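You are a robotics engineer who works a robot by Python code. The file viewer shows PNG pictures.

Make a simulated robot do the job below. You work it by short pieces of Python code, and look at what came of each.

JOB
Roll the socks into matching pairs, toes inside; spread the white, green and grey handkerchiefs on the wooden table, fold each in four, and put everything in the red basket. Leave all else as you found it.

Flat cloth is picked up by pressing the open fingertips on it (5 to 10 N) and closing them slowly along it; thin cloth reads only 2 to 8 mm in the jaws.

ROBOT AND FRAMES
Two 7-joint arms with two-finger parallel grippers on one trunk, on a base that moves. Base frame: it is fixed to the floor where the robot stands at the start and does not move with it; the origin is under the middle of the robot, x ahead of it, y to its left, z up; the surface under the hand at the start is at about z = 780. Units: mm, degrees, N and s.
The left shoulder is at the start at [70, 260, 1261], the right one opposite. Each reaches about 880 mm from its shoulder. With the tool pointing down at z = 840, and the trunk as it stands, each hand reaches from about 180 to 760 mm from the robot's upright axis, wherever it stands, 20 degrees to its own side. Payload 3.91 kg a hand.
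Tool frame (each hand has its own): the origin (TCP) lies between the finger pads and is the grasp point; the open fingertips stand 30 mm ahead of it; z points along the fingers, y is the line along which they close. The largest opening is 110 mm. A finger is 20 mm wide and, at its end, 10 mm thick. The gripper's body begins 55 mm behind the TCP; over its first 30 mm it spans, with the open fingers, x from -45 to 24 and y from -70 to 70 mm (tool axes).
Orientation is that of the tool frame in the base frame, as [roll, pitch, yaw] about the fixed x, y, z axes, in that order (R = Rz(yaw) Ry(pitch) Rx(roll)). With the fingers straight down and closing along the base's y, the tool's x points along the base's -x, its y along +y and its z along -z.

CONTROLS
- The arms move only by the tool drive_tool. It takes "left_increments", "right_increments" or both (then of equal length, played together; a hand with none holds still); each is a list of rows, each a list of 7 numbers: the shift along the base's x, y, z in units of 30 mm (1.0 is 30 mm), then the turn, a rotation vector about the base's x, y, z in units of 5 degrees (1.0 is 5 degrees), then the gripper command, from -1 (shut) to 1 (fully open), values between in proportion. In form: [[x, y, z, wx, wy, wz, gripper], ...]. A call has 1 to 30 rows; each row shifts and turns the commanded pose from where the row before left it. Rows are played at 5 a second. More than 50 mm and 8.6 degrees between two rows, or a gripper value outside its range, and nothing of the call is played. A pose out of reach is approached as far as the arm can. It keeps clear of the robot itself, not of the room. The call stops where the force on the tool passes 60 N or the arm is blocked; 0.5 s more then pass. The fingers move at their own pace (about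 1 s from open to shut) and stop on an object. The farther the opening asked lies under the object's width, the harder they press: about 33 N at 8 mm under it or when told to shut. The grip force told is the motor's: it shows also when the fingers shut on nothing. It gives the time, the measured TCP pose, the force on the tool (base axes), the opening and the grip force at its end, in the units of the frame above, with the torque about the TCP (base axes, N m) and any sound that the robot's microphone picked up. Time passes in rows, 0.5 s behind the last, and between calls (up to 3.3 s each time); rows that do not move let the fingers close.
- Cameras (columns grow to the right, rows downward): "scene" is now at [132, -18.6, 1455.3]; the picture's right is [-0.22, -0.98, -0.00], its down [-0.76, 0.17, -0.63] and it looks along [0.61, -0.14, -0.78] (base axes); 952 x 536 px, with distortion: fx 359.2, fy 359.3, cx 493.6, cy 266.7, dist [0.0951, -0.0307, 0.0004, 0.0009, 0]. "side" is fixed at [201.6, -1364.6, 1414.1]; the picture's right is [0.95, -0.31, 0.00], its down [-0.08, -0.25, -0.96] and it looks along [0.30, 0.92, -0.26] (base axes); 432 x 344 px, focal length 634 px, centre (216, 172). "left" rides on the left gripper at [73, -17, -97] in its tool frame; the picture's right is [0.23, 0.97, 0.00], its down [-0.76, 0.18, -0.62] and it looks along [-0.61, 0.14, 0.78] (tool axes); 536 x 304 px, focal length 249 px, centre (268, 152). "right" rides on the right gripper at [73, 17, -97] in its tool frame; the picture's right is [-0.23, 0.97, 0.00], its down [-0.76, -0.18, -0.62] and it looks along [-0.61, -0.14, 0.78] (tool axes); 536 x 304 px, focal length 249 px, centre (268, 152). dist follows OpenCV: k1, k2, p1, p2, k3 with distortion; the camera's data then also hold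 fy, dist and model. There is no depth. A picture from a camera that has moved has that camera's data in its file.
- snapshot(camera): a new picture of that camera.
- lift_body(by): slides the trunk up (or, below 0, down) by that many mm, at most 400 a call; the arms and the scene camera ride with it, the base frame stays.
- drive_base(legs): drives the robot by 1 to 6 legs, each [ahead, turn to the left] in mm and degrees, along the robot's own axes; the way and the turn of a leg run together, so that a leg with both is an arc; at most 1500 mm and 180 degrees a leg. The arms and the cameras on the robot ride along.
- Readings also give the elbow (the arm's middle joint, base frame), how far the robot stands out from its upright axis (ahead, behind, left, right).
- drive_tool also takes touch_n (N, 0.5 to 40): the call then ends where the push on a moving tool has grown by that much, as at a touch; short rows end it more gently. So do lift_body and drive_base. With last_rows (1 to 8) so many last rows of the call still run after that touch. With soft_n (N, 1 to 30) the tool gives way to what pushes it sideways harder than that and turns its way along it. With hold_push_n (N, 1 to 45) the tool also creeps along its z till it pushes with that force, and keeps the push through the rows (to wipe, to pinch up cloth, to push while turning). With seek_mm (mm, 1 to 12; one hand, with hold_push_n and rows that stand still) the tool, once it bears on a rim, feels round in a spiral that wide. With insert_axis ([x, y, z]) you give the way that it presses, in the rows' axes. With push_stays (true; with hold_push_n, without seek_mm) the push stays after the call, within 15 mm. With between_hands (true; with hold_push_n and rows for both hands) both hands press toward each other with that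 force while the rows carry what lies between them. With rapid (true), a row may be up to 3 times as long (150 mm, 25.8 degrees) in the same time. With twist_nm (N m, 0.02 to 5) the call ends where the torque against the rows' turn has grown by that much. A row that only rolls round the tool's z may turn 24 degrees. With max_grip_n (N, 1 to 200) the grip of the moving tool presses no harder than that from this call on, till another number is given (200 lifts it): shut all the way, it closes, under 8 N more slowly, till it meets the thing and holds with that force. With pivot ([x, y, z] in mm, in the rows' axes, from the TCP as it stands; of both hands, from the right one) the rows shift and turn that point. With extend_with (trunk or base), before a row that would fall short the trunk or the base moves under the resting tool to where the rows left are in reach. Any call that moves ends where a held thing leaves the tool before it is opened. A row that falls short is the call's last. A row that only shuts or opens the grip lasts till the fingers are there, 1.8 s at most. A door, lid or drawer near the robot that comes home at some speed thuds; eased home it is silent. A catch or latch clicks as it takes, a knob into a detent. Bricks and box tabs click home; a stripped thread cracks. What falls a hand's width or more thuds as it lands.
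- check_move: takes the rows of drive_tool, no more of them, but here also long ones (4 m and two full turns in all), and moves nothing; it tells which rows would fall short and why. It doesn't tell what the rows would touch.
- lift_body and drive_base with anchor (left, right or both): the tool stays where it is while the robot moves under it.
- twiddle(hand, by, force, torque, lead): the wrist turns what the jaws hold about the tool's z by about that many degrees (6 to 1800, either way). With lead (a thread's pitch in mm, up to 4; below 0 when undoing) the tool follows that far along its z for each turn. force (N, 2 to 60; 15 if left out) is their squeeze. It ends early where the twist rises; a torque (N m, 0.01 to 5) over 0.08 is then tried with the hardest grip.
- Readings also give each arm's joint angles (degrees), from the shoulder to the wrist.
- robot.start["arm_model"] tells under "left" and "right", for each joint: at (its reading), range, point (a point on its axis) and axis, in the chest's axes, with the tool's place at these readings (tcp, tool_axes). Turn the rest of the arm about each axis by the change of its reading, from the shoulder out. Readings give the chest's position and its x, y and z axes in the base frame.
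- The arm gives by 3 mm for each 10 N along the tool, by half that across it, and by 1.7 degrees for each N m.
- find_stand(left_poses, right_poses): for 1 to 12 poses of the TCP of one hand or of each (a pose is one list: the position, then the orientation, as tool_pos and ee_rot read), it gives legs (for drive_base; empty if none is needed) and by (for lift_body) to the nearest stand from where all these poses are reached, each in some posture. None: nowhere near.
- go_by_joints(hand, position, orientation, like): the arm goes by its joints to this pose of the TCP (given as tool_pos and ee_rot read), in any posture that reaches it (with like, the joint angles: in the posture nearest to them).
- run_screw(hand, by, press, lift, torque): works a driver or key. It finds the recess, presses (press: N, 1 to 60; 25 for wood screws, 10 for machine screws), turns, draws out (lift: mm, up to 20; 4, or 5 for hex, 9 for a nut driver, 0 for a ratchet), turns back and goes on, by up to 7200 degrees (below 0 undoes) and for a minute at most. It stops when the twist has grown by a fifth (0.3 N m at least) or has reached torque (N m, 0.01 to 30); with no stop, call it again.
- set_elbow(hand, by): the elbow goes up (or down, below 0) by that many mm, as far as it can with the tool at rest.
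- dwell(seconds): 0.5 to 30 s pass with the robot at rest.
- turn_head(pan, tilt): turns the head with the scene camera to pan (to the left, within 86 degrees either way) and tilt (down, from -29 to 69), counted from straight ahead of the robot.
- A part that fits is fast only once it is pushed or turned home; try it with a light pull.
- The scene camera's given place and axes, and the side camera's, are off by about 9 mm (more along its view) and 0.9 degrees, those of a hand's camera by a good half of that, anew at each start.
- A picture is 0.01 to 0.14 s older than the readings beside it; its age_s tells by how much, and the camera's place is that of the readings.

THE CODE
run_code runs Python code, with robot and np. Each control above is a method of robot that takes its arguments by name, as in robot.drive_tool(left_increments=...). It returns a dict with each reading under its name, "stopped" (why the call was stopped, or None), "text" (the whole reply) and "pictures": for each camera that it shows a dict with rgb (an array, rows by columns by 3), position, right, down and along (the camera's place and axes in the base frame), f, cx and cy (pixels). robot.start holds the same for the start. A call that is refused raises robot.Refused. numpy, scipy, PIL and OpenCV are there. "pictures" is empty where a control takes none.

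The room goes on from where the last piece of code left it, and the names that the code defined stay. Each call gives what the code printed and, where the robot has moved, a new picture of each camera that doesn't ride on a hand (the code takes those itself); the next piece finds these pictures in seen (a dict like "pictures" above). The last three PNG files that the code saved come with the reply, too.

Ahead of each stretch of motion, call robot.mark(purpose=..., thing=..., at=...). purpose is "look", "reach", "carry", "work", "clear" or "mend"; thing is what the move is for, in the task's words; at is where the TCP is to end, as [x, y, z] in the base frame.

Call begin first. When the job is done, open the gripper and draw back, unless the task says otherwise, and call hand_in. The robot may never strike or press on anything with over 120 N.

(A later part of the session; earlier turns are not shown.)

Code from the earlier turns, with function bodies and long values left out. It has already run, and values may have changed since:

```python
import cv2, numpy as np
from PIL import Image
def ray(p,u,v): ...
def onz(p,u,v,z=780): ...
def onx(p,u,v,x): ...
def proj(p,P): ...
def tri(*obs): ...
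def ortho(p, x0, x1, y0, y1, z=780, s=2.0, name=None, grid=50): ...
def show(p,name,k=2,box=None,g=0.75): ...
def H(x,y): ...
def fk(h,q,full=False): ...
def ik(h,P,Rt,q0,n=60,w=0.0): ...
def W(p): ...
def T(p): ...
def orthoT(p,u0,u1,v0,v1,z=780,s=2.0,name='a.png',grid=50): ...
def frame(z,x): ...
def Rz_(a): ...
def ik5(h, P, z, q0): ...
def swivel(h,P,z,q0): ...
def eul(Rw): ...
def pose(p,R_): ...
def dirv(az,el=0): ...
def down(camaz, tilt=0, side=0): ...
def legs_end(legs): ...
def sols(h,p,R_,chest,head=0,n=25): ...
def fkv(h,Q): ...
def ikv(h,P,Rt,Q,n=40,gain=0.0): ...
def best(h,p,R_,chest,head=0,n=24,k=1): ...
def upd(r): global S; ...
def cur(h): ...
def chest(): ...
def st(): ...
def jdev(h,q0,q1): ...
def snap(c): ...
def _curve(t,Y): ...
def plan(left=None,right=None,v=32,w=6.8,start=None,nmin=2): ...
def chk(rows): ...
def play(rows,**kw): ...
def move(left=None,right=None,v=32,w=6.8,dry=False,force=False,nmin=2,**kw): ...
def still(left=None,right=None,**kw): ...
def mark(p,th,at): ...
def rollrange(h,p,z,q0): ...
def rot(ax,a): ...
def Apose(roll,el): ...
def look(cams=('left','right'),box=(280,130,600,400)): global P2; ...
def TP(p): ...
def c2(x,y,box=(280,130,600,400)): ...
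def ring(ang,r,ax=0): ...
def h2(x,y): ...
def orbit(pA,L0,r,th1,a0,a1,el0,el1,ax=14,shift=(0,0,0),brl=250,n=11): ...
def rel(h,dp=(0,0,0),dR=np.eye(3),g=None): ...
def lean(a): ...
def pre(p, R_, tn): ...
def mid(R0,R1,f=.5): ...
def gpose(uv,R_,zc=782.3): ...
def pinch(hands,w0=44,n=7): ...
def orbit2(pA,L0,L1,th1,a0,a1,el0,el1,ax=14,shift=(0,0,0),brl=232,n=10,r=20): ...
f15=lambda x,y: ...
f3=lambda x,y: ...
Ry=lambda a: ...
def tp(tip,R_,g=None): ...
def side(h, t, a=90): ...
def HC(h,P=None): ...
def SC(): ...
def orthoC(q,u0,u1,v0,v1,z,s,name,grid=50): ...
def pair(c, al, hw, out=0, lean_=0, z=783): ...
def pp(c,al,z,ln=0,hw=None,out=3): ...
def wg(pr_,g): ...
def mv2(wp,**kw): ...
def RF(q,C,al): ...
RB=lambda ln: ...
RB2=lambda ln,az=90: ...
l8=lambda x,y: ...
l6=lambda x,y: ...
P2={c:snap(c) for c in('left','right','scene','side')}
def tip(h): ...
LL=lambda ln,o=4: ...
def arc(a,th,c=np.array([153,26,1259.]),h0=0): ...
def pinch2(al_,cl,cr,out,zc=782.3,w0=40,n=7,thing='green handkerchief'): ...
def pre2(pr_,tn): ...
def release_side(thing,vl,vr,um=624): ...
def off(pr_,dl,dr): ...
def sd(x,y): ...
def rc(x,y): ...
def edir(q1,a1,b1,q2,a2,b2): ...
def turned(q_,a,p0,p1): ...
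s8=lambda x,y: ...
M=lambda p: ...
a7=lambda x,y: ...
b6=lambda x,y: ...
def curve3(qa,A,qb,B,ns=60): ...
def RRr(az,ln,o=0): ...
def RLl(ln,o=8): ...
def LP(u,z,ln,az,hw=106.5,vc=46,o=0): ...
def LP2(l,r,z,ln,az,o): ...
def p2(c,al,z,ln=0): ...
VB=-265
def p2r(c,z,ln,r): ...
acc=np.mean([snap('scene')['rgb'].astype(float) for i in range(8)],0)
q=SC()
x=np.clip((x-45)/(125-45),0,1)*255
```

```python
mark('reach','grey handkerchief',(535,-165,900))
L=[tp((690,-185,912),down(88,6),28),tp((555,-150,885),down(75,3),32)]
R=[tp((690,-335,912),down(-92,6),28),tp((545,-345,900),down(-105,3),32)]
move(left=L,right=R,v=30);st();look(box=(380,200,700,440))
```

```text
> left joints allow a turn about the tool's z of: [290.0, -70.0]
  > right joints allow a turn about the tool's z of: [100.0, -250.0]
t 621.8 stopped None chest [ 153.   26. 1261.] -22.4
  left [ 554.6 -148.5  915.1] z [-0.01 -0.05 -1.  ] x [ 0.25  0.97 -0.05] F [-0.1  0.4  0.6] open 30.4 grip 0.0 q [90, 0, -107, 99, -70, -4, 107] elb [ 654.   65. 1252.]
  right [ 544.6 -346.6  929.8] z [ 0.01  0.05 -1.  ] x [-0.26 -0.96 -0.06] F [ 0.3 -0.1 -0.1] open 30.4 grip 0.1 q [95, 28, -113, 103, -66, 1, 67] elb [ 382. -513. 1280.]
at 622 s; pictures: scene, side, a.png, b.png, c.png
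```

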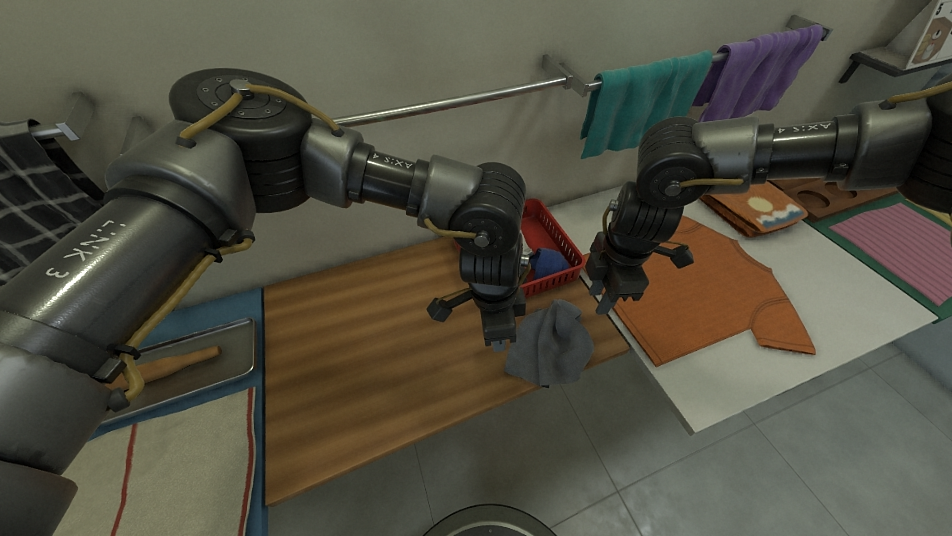

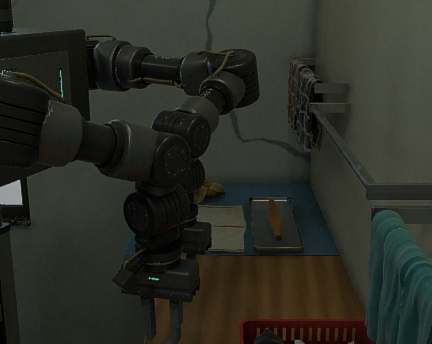

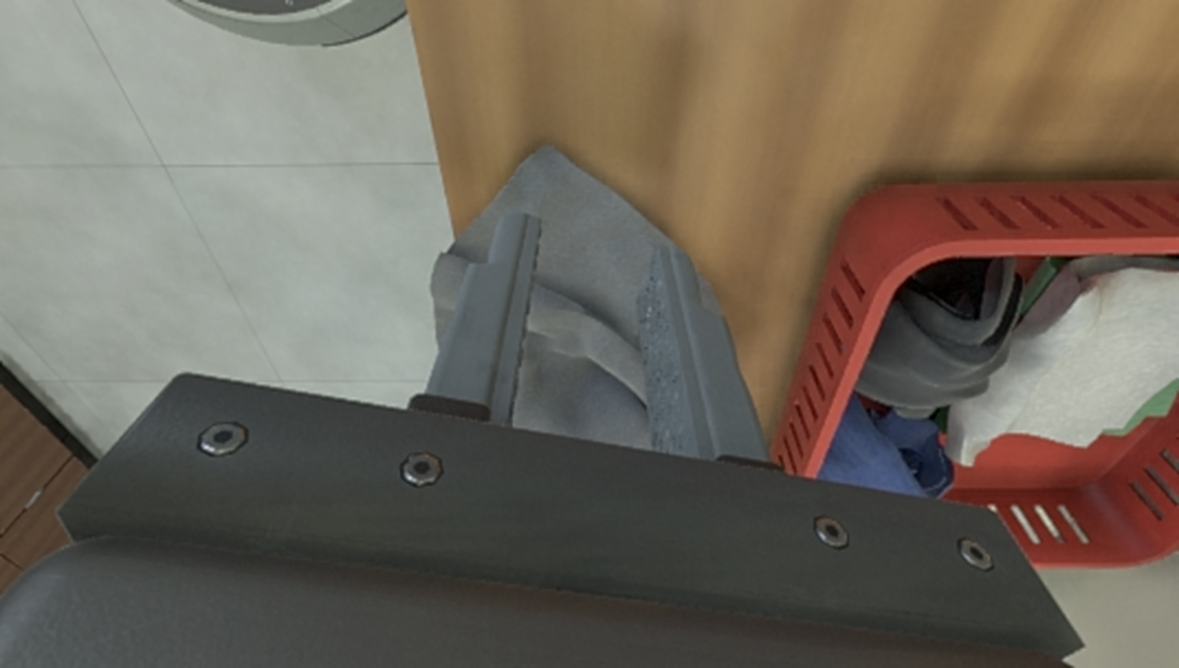

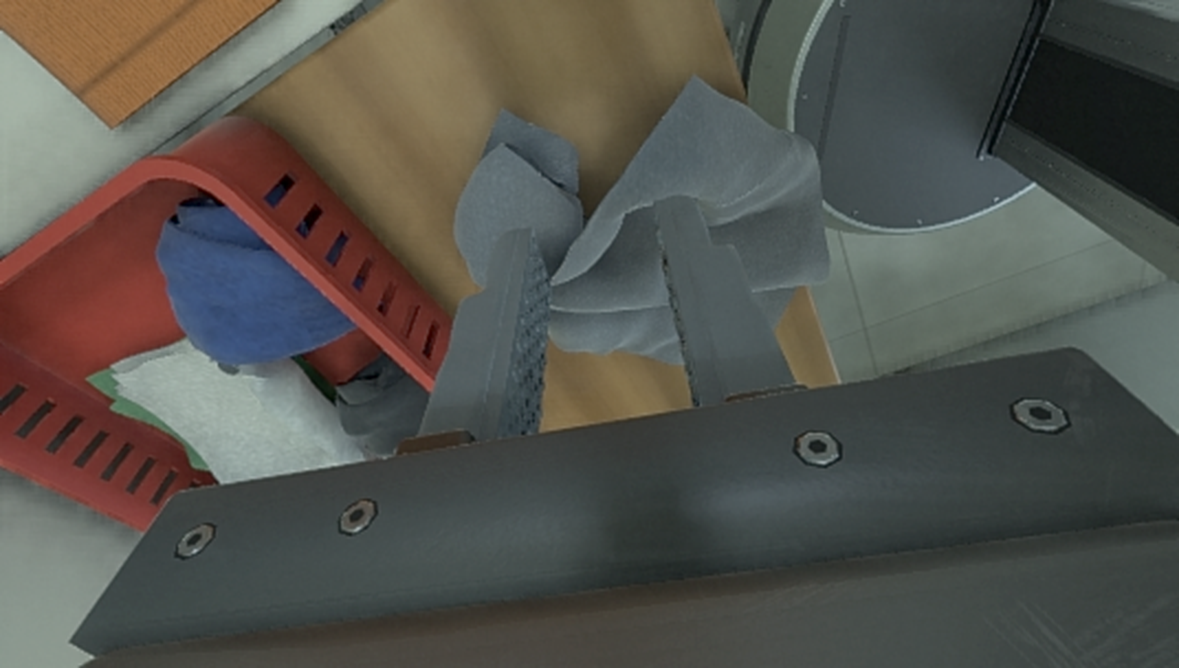

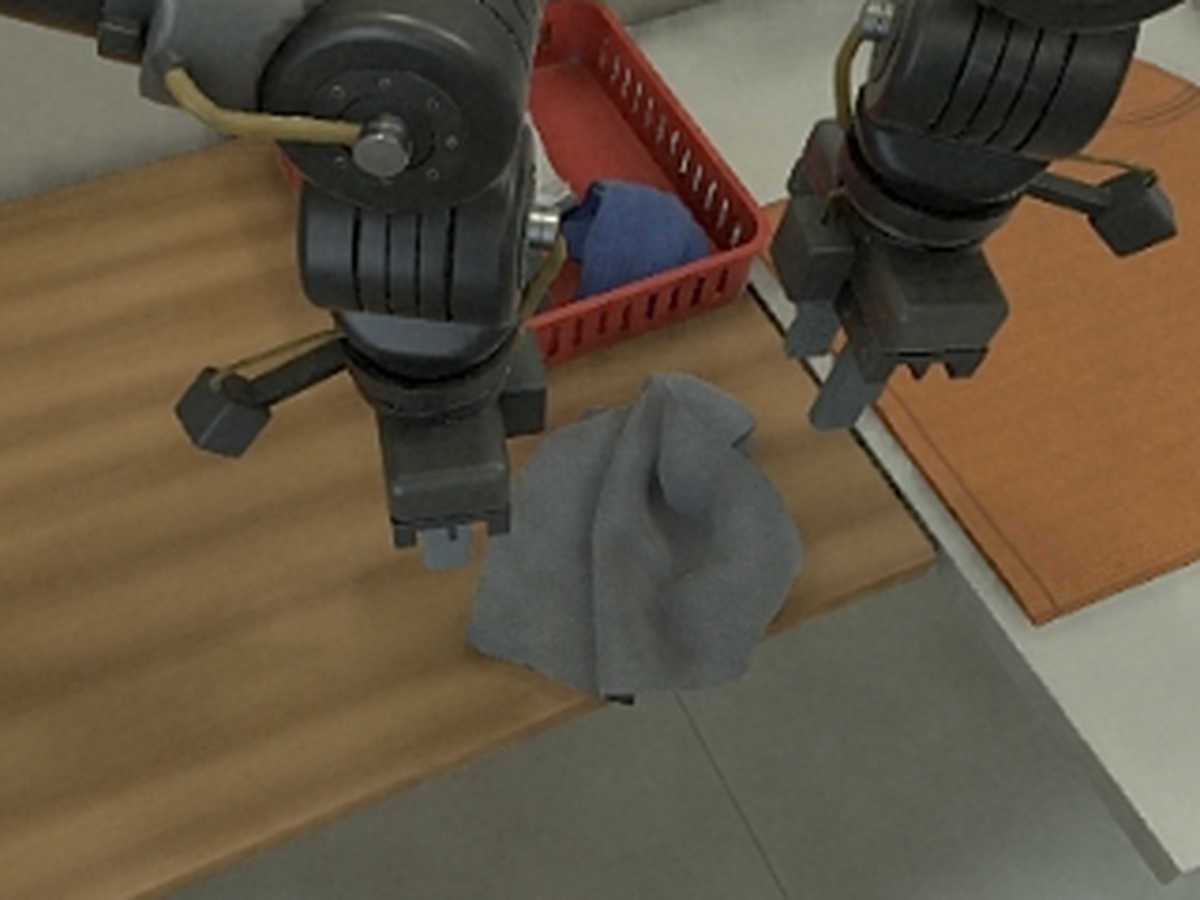

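```python
def avg(cam,k=6):
    q=snap(cam);acc=np.mean([snap(cam)['rgb'].astype(float) for i in range(k)],0);q=dict(q);q['rgb']=acc.round().astype(np.uint8);return q
P2={c:avg(c) for c in('left','right','scene','side')}
def enh(p,name,box,k,lo,hi):
    x=p['rgb'][box[1]:box[3],box[0]:box[2]].astype(float);x=np.clip((x-lo)/(hi-lo),0,1)*255
    Image.fromarray(x.astype(np.uint8)).resize((int(x.shape[1]*k),int(x.shape[0]*k)),Image.BICUBIC).save(name)
enh(P2['left'],'a.png',(185,55,355,210),7,30,170)
enh(P2['right'],'b.png',(195,20,390,180),6,30,170)
ortho(HC('right'),420,680,-400,-120,783,4,'c.png',20);print()
```

```text
at 622 s; pictures: a.png, b.png, c.png
```

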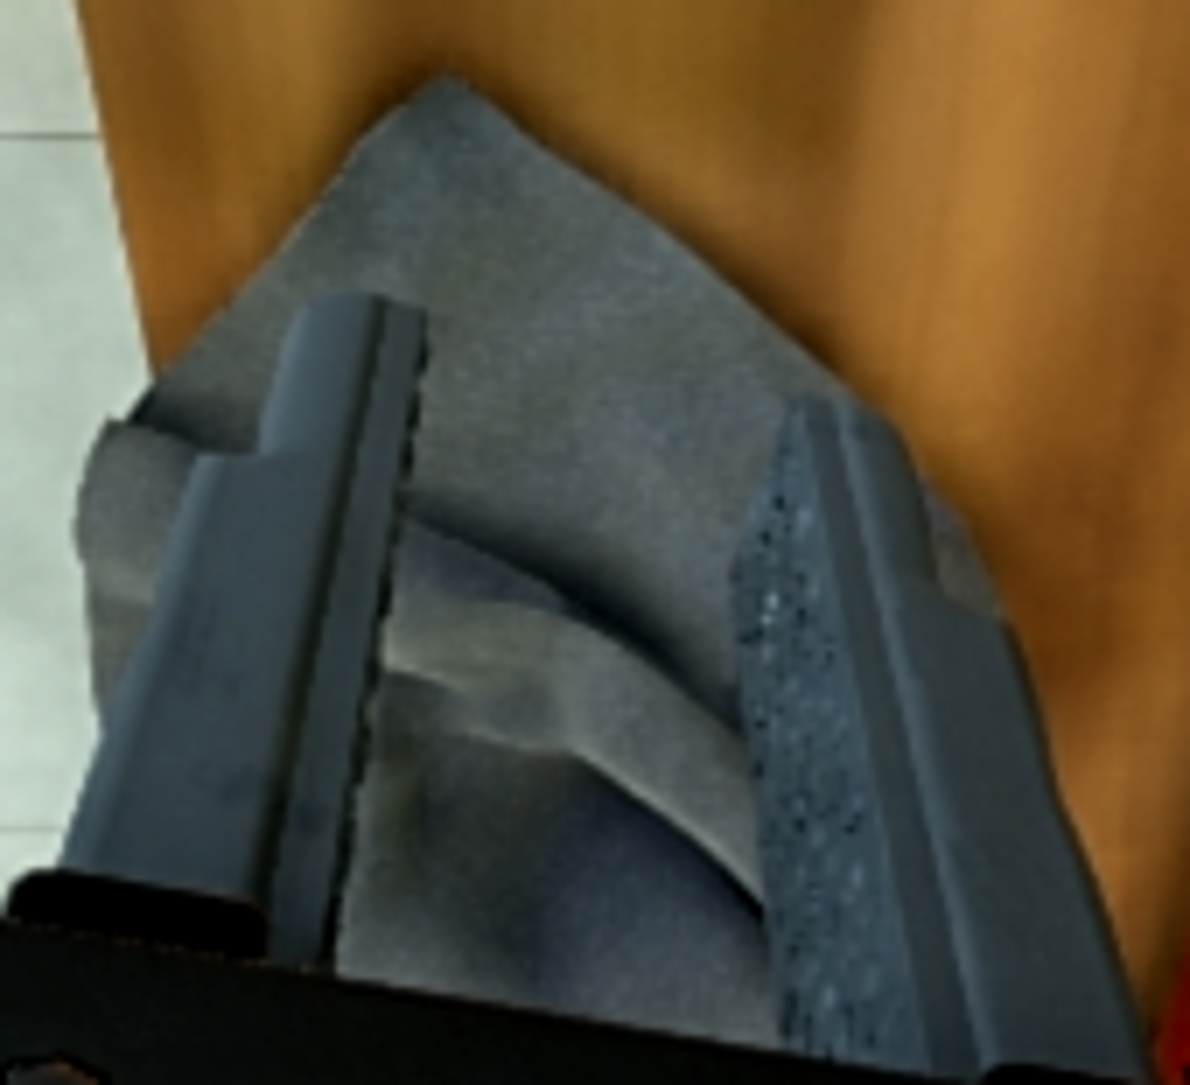

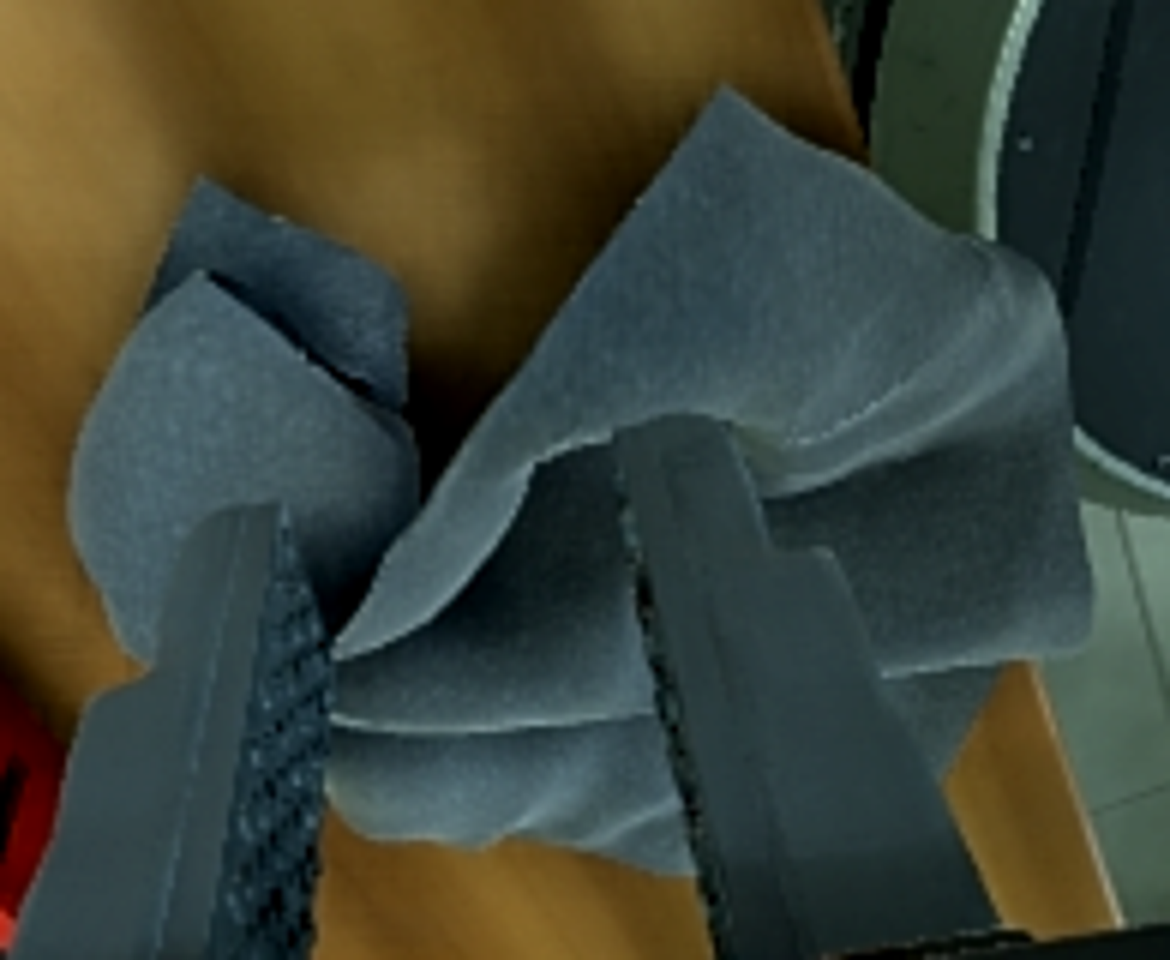

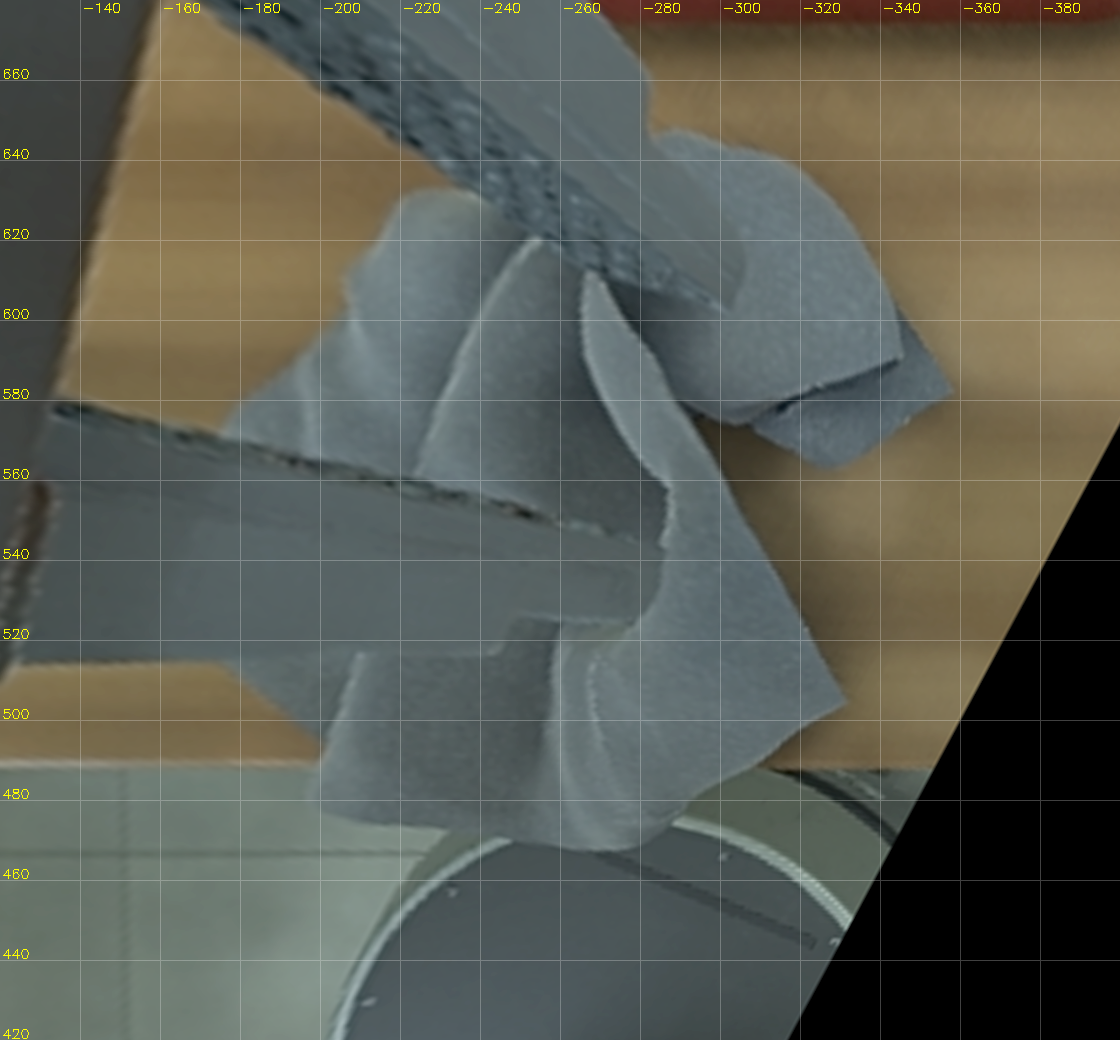

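```python
za=lambda x,y:(185+(x+.5)/7-.5,55+(y+.5)/7-.5)
zb=lambda x,y:(195+(x+.5)/6-.5,20+(y+.5)/6-.5)
zs=lambda x,y:(490+(x+.5)/9-.5,285+(y+.5)/9-.5)
L_,R__,S_=HC('left'),HC('right'),SC()
print('A',tri((L_,*za(447,72)),(S_,*zs(128,765))),onz(L_,*za(447,72),782))
for p in[(355,148),(250,285),(150,395),(540,140),(690,250),(850,385)]:print(p,onz(L_,*za(*p),783).round())
print('B',[onz(R__,*zb(727,85),z).round() for z in(781,790,800)],proj(S_,[onz(R__,*zb(727,85),z) for z in(781,790,800,810)]).round(1))
# epipolar curves of right-cam edge points drawn in the scene picture
im=P2['scene']['rgb'][285:400,490:610].astype(float);im=np.clip((im-35)/(140-35),0,1)*255
im=cv2.resize(im.astype(np.uint8),None,fx=9,fy=9,interpolation=cv2.INTER_CUBIC)
for p in[(727,85),(640,200),(560,310),(480,420),(400,540),(335,650),(800,140),(870,170),(950,230),(1040,280),(1070,400),(203,178),(203,272)]:
    for z in range(780,841,10):
        uv=proj(S_,onz(R__,*zb(*p),z))[0];x=int((uv[0]-490+.5)*9);y=int((uv[1]-285+.5)*9)
        cv2.circle(im,(x,y),4 if z>780 else 7,(255,0,0) if z%20==0 else (255,255,0),-1)
Image.fromarray(im).save('a.png')
ortho(HC('left'),440,640,-300,-100,783,5,'b.png',20);print()
```

```text
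A (array([ 535.41936472, -154.2736742 ,  792.80803119]), [0.4, 0.4]) [ 534.4900938  -158.99883755  782.        ]
(355, 148) [ 521. -169.  783.]
(250, 285) [ 504. -189.  783.]
(150, 395) [ 486. -207.  783.]
(540, 140) [ 547. -168.  783.]
(690, 250) [ 567. -185.  783.]
(850, 385) [ 592. -208.  783.]
B [array([ 504., -331.,  781.]), array([ 504., -334.,  790.]), array([ 505., -337.,  800.])] [[591.2 354. ]
 [593.5 351.3]
 [596.  348.3]
 [598.6 345.2]]
at 622 s; pictures: a.png, b.png
```

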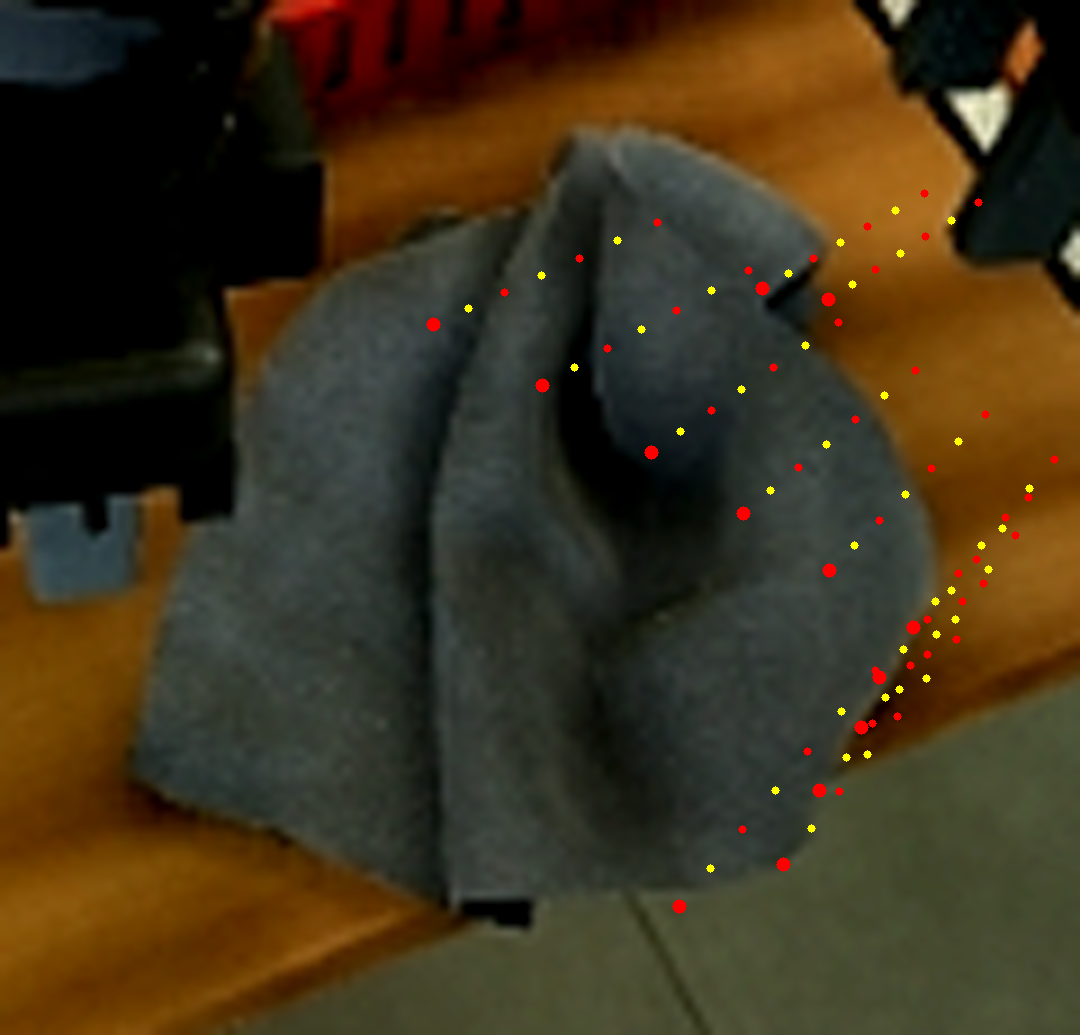

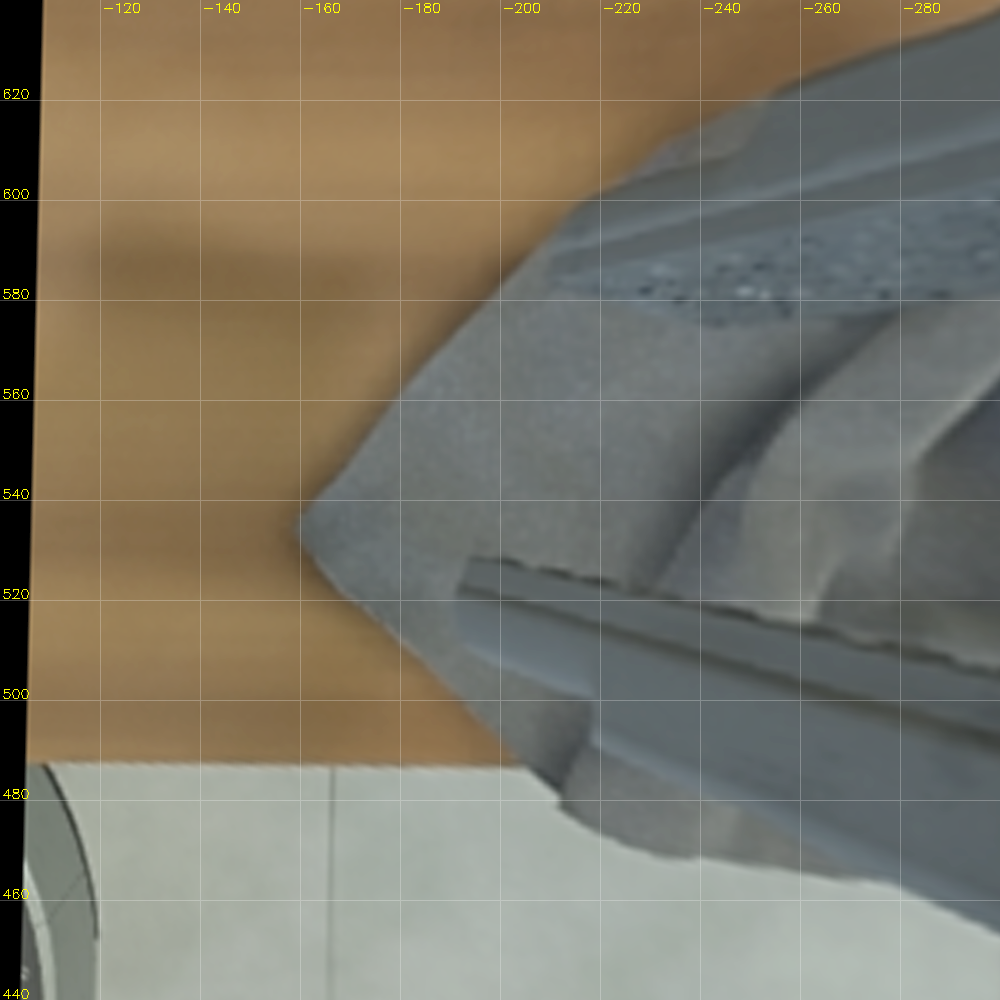

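```python
def body(p,R_):
    g=[]
    for x in np.linspace(-45,24,8):
        for y in np.linspace(-70,70,15):
            for z in(-55,-70,-85):g.append(p+R_@np.array([x,y,z]))
    return np.array(g)
from scipy.spatial.distance import cdist
def gap(a,b):return cdist(body(a[0],a[1]),body(b[0],b[1])).min().round(1)
for azl,azr,o in[(47,-57,8),(52,-62,13),(55,-66,14),(58,-70,14)]:
    a=tp((540,-183,783),down(azl,o));b=tp((513,-307,783),down(azr,o))
    a1=tp((540,-180,815),down(azl,o));b1=tp((497,-318,838),down(azr,o))
    print(azl,azr,o,gap(a,b),gap(a1,b1))
move(left=[tp((540,-178,818),down(55,14),32)],right=[tp((497,-319,840),down(-66,14),32)],dry=True);print()
```

```text
47 -57 8 0.5 25.2
52 -62 13 15.6 40.8
55 -66 14 22.6 47.1
58 -70 14 27.1 51.7
rows 7 every row is in reach
at 622 s; pictures: scene, side
```

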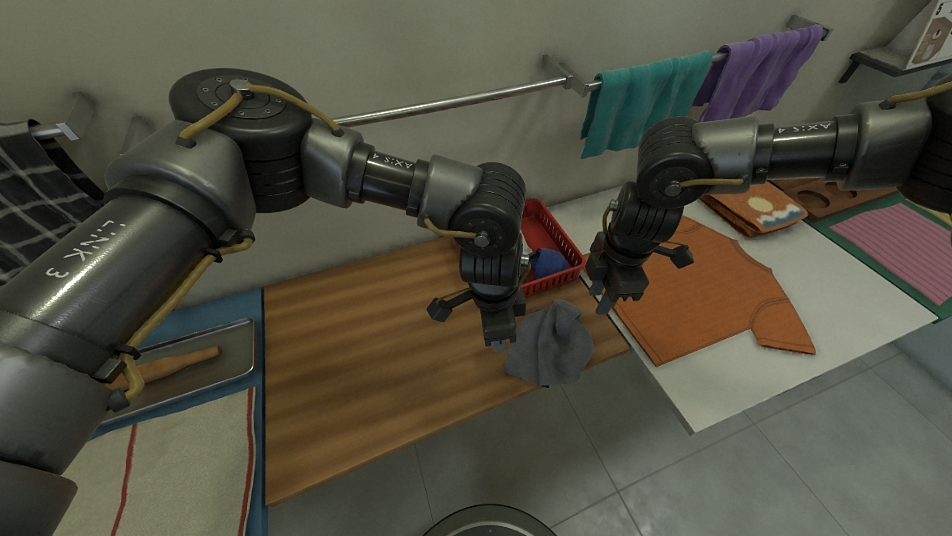

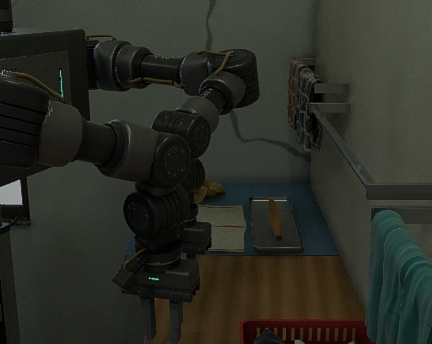

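```python
L0,R0=HC('left'),HC('right')
move(left=[tp((537,-170,820),down(55,14),32)],right=[tp((494,-326,842),down(-66,14),32)],v=22);st()
P2={c:avg(c) for c in('left','right','scene','side')}
enh(P2['left'],'a.png',(130,10,420,200),4,30,190)
enh(P2['right'],'b.png',(130,10,420,200),4,30,170)
show(P2['scene'],'c.png',5,(450,240,690,420))
```

```text
> left joints allow a turn about the tool's z of: [260.0, -100.0]
  > right joints allow a turn about the tool's z of: [150.0, -200.0]
t 623.8 stopped None chest [ 153.   26. 1259.] -22.5
  left [ 540.6 -164.4  848.6] z [-0.14 -0.2  -0.97] x [ 0.56  0.79 -0.24] F [-0.2  0.3  0.8] open 30.4 grip 0.1 q [82, 3, -112, 95, -54, -6, 77] elb [ 659.   88. 1197.]
  right [ 497.2 -332.1  871.1] z [-0.09  0.22 -0.97] x [ 0.39 -0.89 -0.24] F [ 0.1 -0.4 -0.1] open 30.4 grip 0.1 q [90, 31, -118, 103, -56, 6, 24] elb [ 366. -528. 1242.]
at 624 s; pictures: scene, side, a.png, b.png, c.png
```

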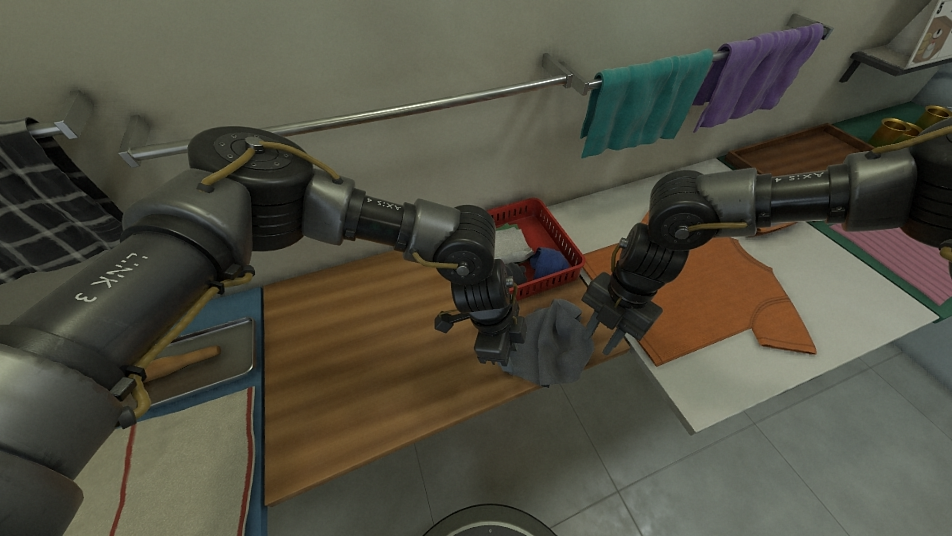

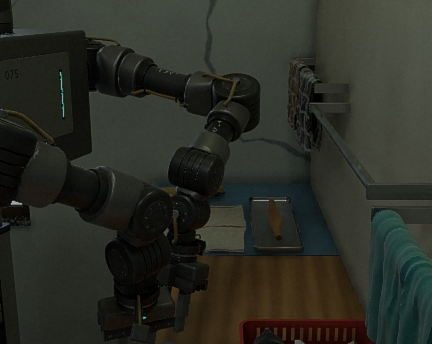

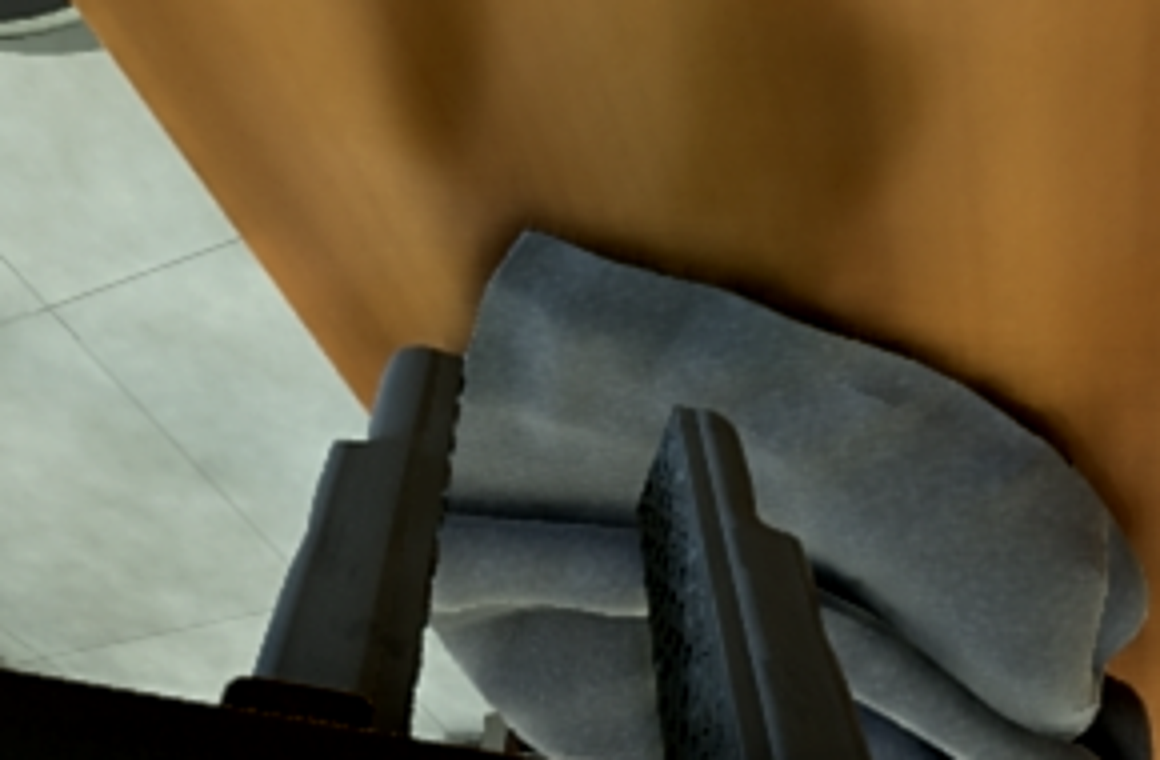

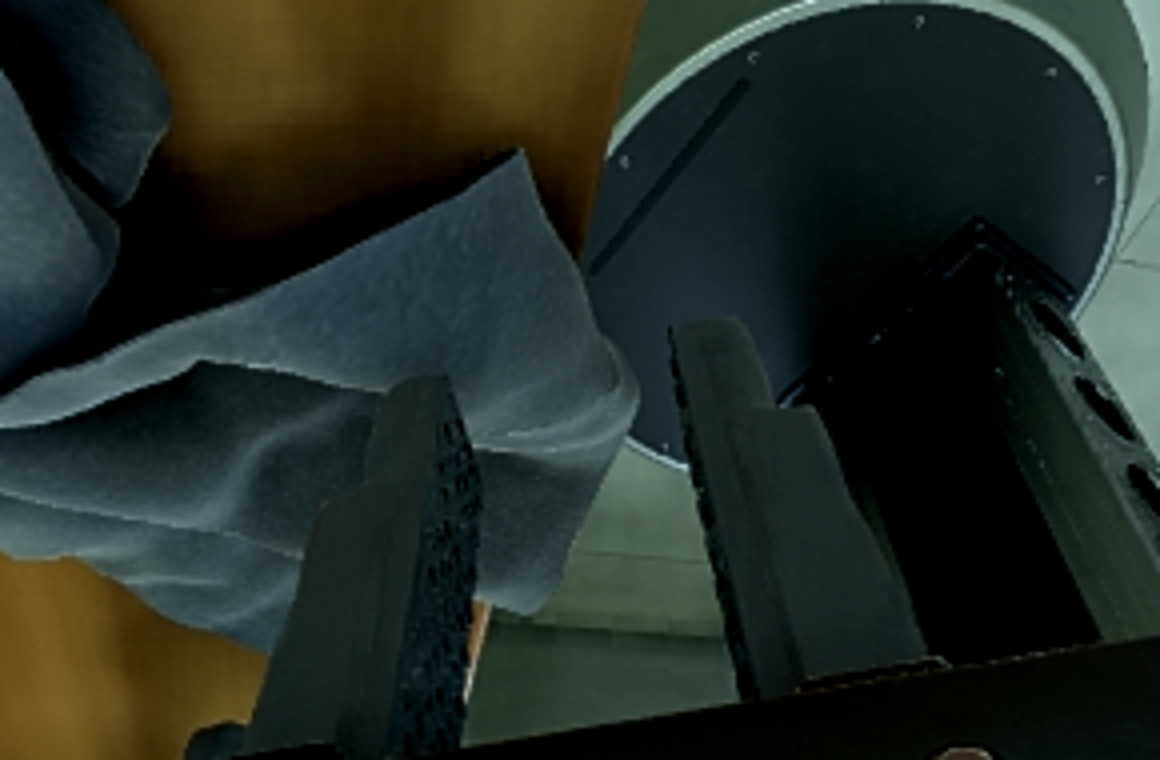

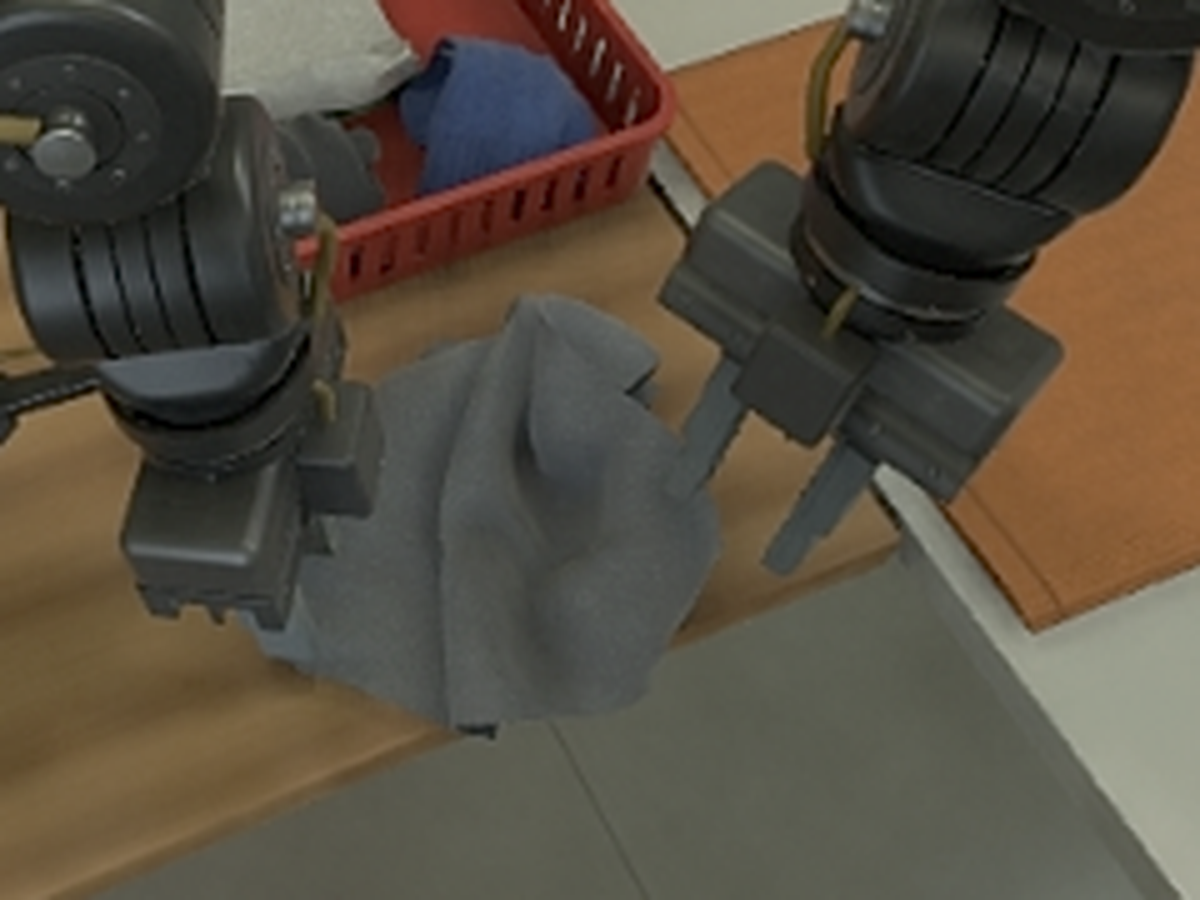

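```python
L1,R1=HC('left'),HC('right')
z4=lambda x,y:(130+(x+.5)/4-.5,10+(y+.5)/4-.5)
print('A',tri((L0,*za(447,72)),(L1,*z4(528,230))))
print('A kink',tri((L0,*za(355,148)),(L1,*z4(485,288))))
print('B',tri((R0,*zb(727,85)),(R1,*z4(522,147))))
print('Bpeak',tri((R0,*zb(535,462)),(R1,*z4(198,361))))
print('cams',L0['position'].round(),L1['position'].round(),R0['position'].round(),R1['position'].round())
def epi(qa,pa,qb,box,k,name,lo=20,hi=170,zs_=range(780,831,5)):
    im=qb['rgb'][box[1]:box[3],box[0]:box[2]].astype(float);im=np.clip((im-lo)/(hi-lo),0,1)*255
    im=cv2.resize(im.astype(np.uint8),None,fx=k,fy=k,interpolation=cv2.INTER_CUBIC)
    for p in pa:
        for z in zs_:
            uv=proj(qb,onz(qa,*p,z))[0];x=int((uv[0]-box[0]+.5)*k);y=int((uv[1]-box[1]+.5)*k)
            cv2.circle(im,(x,y),2 if z>780 else 5,(255,0,0) if z%10==0 else (255,255,0),-1)
    Image.fromarray(im).save(name)
epi(L0,[za(*p) for p in[(447,72),(355,148),(250,285),(540,140),(690,250),(850,385)]],L1,(220,40,420,170),6,'a.png',10,150,range(780,806,5))
epi(R0,[zb(*p) for p in[(727,85),(640,200),(560,310),(480,420),(800,140),(870,170),(950,230)]],R1,(130,20,320,150),6,'b.png',10,150,range(780,836,5))
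enh(P2['left'],'c.png',(235,55,335,135),12,10,130)
```

```text
A (array([ 534.59328946, -158.15522735,  783.80379673]), [0.1, 0.1])
A kink (array([ 519.61068559, -172.05248034,  774.73849673]), [0.6, 0.6])
B (array([ 503.46950588, -337.9018895 ,  800.5963349 ]), [1.2, 1.2])
Bpeak (array([ 548.90056384, -311.74034257,  829.01223371]), [0.0, 0.0])
cams [ 557.  -68. 1009.] [581. -76. 926.] [ 512. -415. 1024.] [ 521. -420.  950.]
at 624 s; pictures: a.png, b.png, c.png
```

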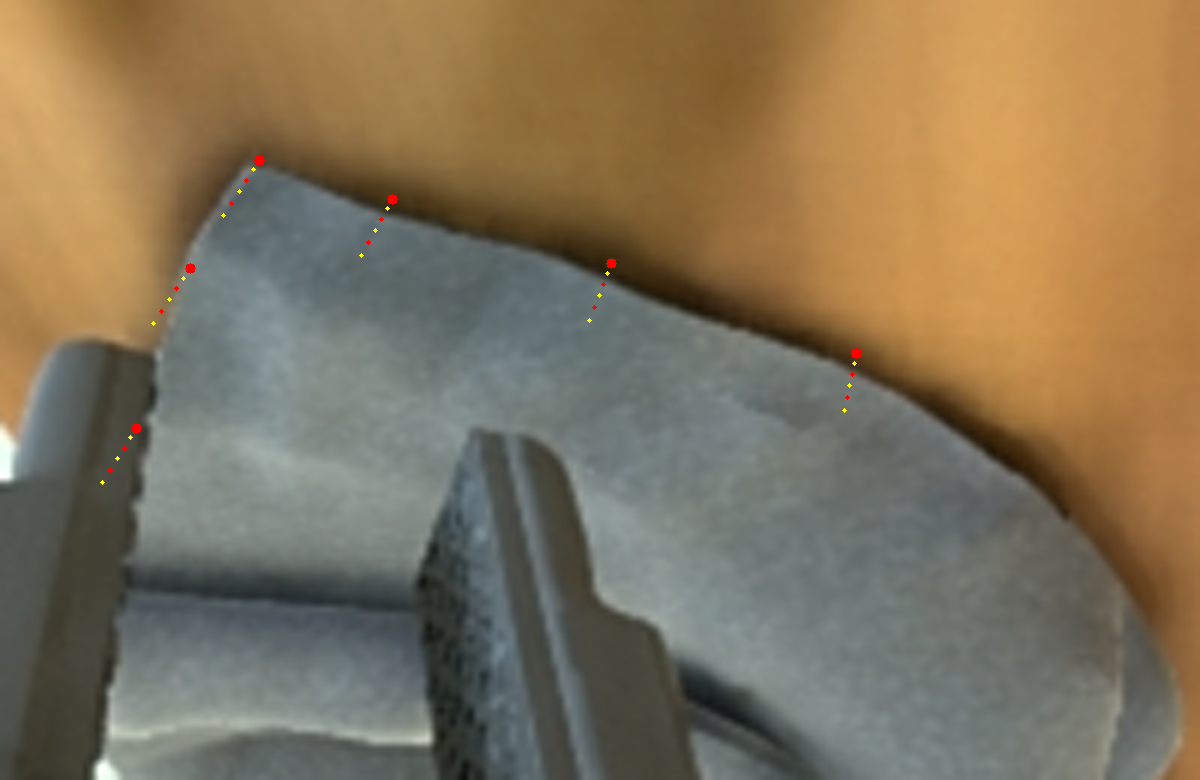

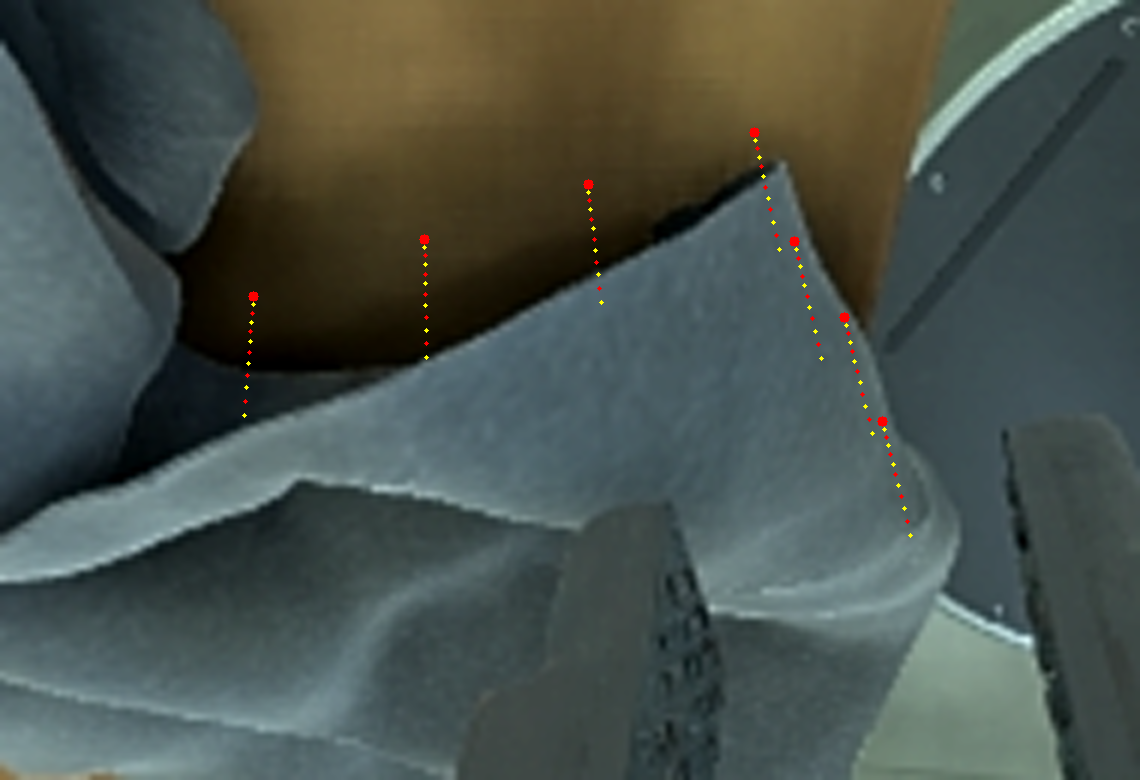

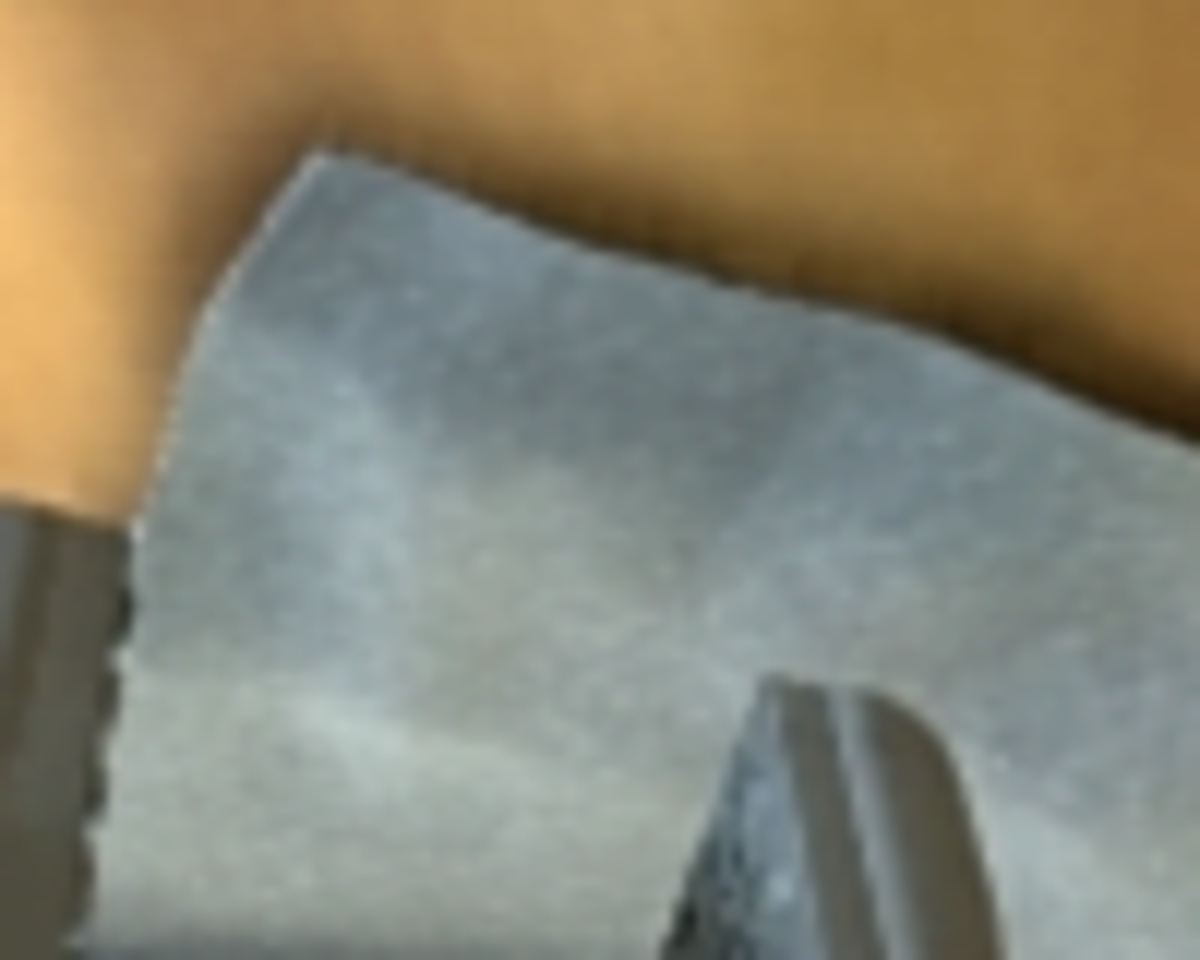

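```python
RB=down(-64,12)
mark('reach','grey handkerchief',(520,-305,830))
move(right=[tp((489,-325,822),RB,32),tp((502,-317,810),RB,32),tp((519,-308,805),RB,32)],v=11);st()
P2={c:avg(c,3) for c in('left','right','scene','side')}
enh(P2['left'],'a.png',(130,10,420,200),4,30,190)
enh(P2['right'],'b.png',(130,10,420,200),4,10,150)
show(P2['scene'],'c.png',5,(450,240,690,420))
```

```text
> right joints allow a turn about the tool's z of: [160.0, -200.0]
t 625.3 stopped None chest [ 153.   26. 1260.] -22.5
  left [ 541.  -164.   848.5] z [-0.14 -0.2  -0.97] x [ 0.56  0.79 -0.24] F [-0.1  0.3  0.7] open 30.4 grip 0.0 q [82, 3, -112, 95, -54, -7, 77] elb [ 659.   88. 1198.]
  right [ 521.7 -313.6  834. ] z [-0.09  0.19 -0.98] x [ 0.43 -0.88 -0.21] F [-0.  -0.8 -0.3] open 30.4 grip 0.0 q [86, 24, -120, 95, -55, 5, 22] elb [ 396. -496. 1219.]
at 625 s; pictures: scene, side, a.png, b.png, c.png
```

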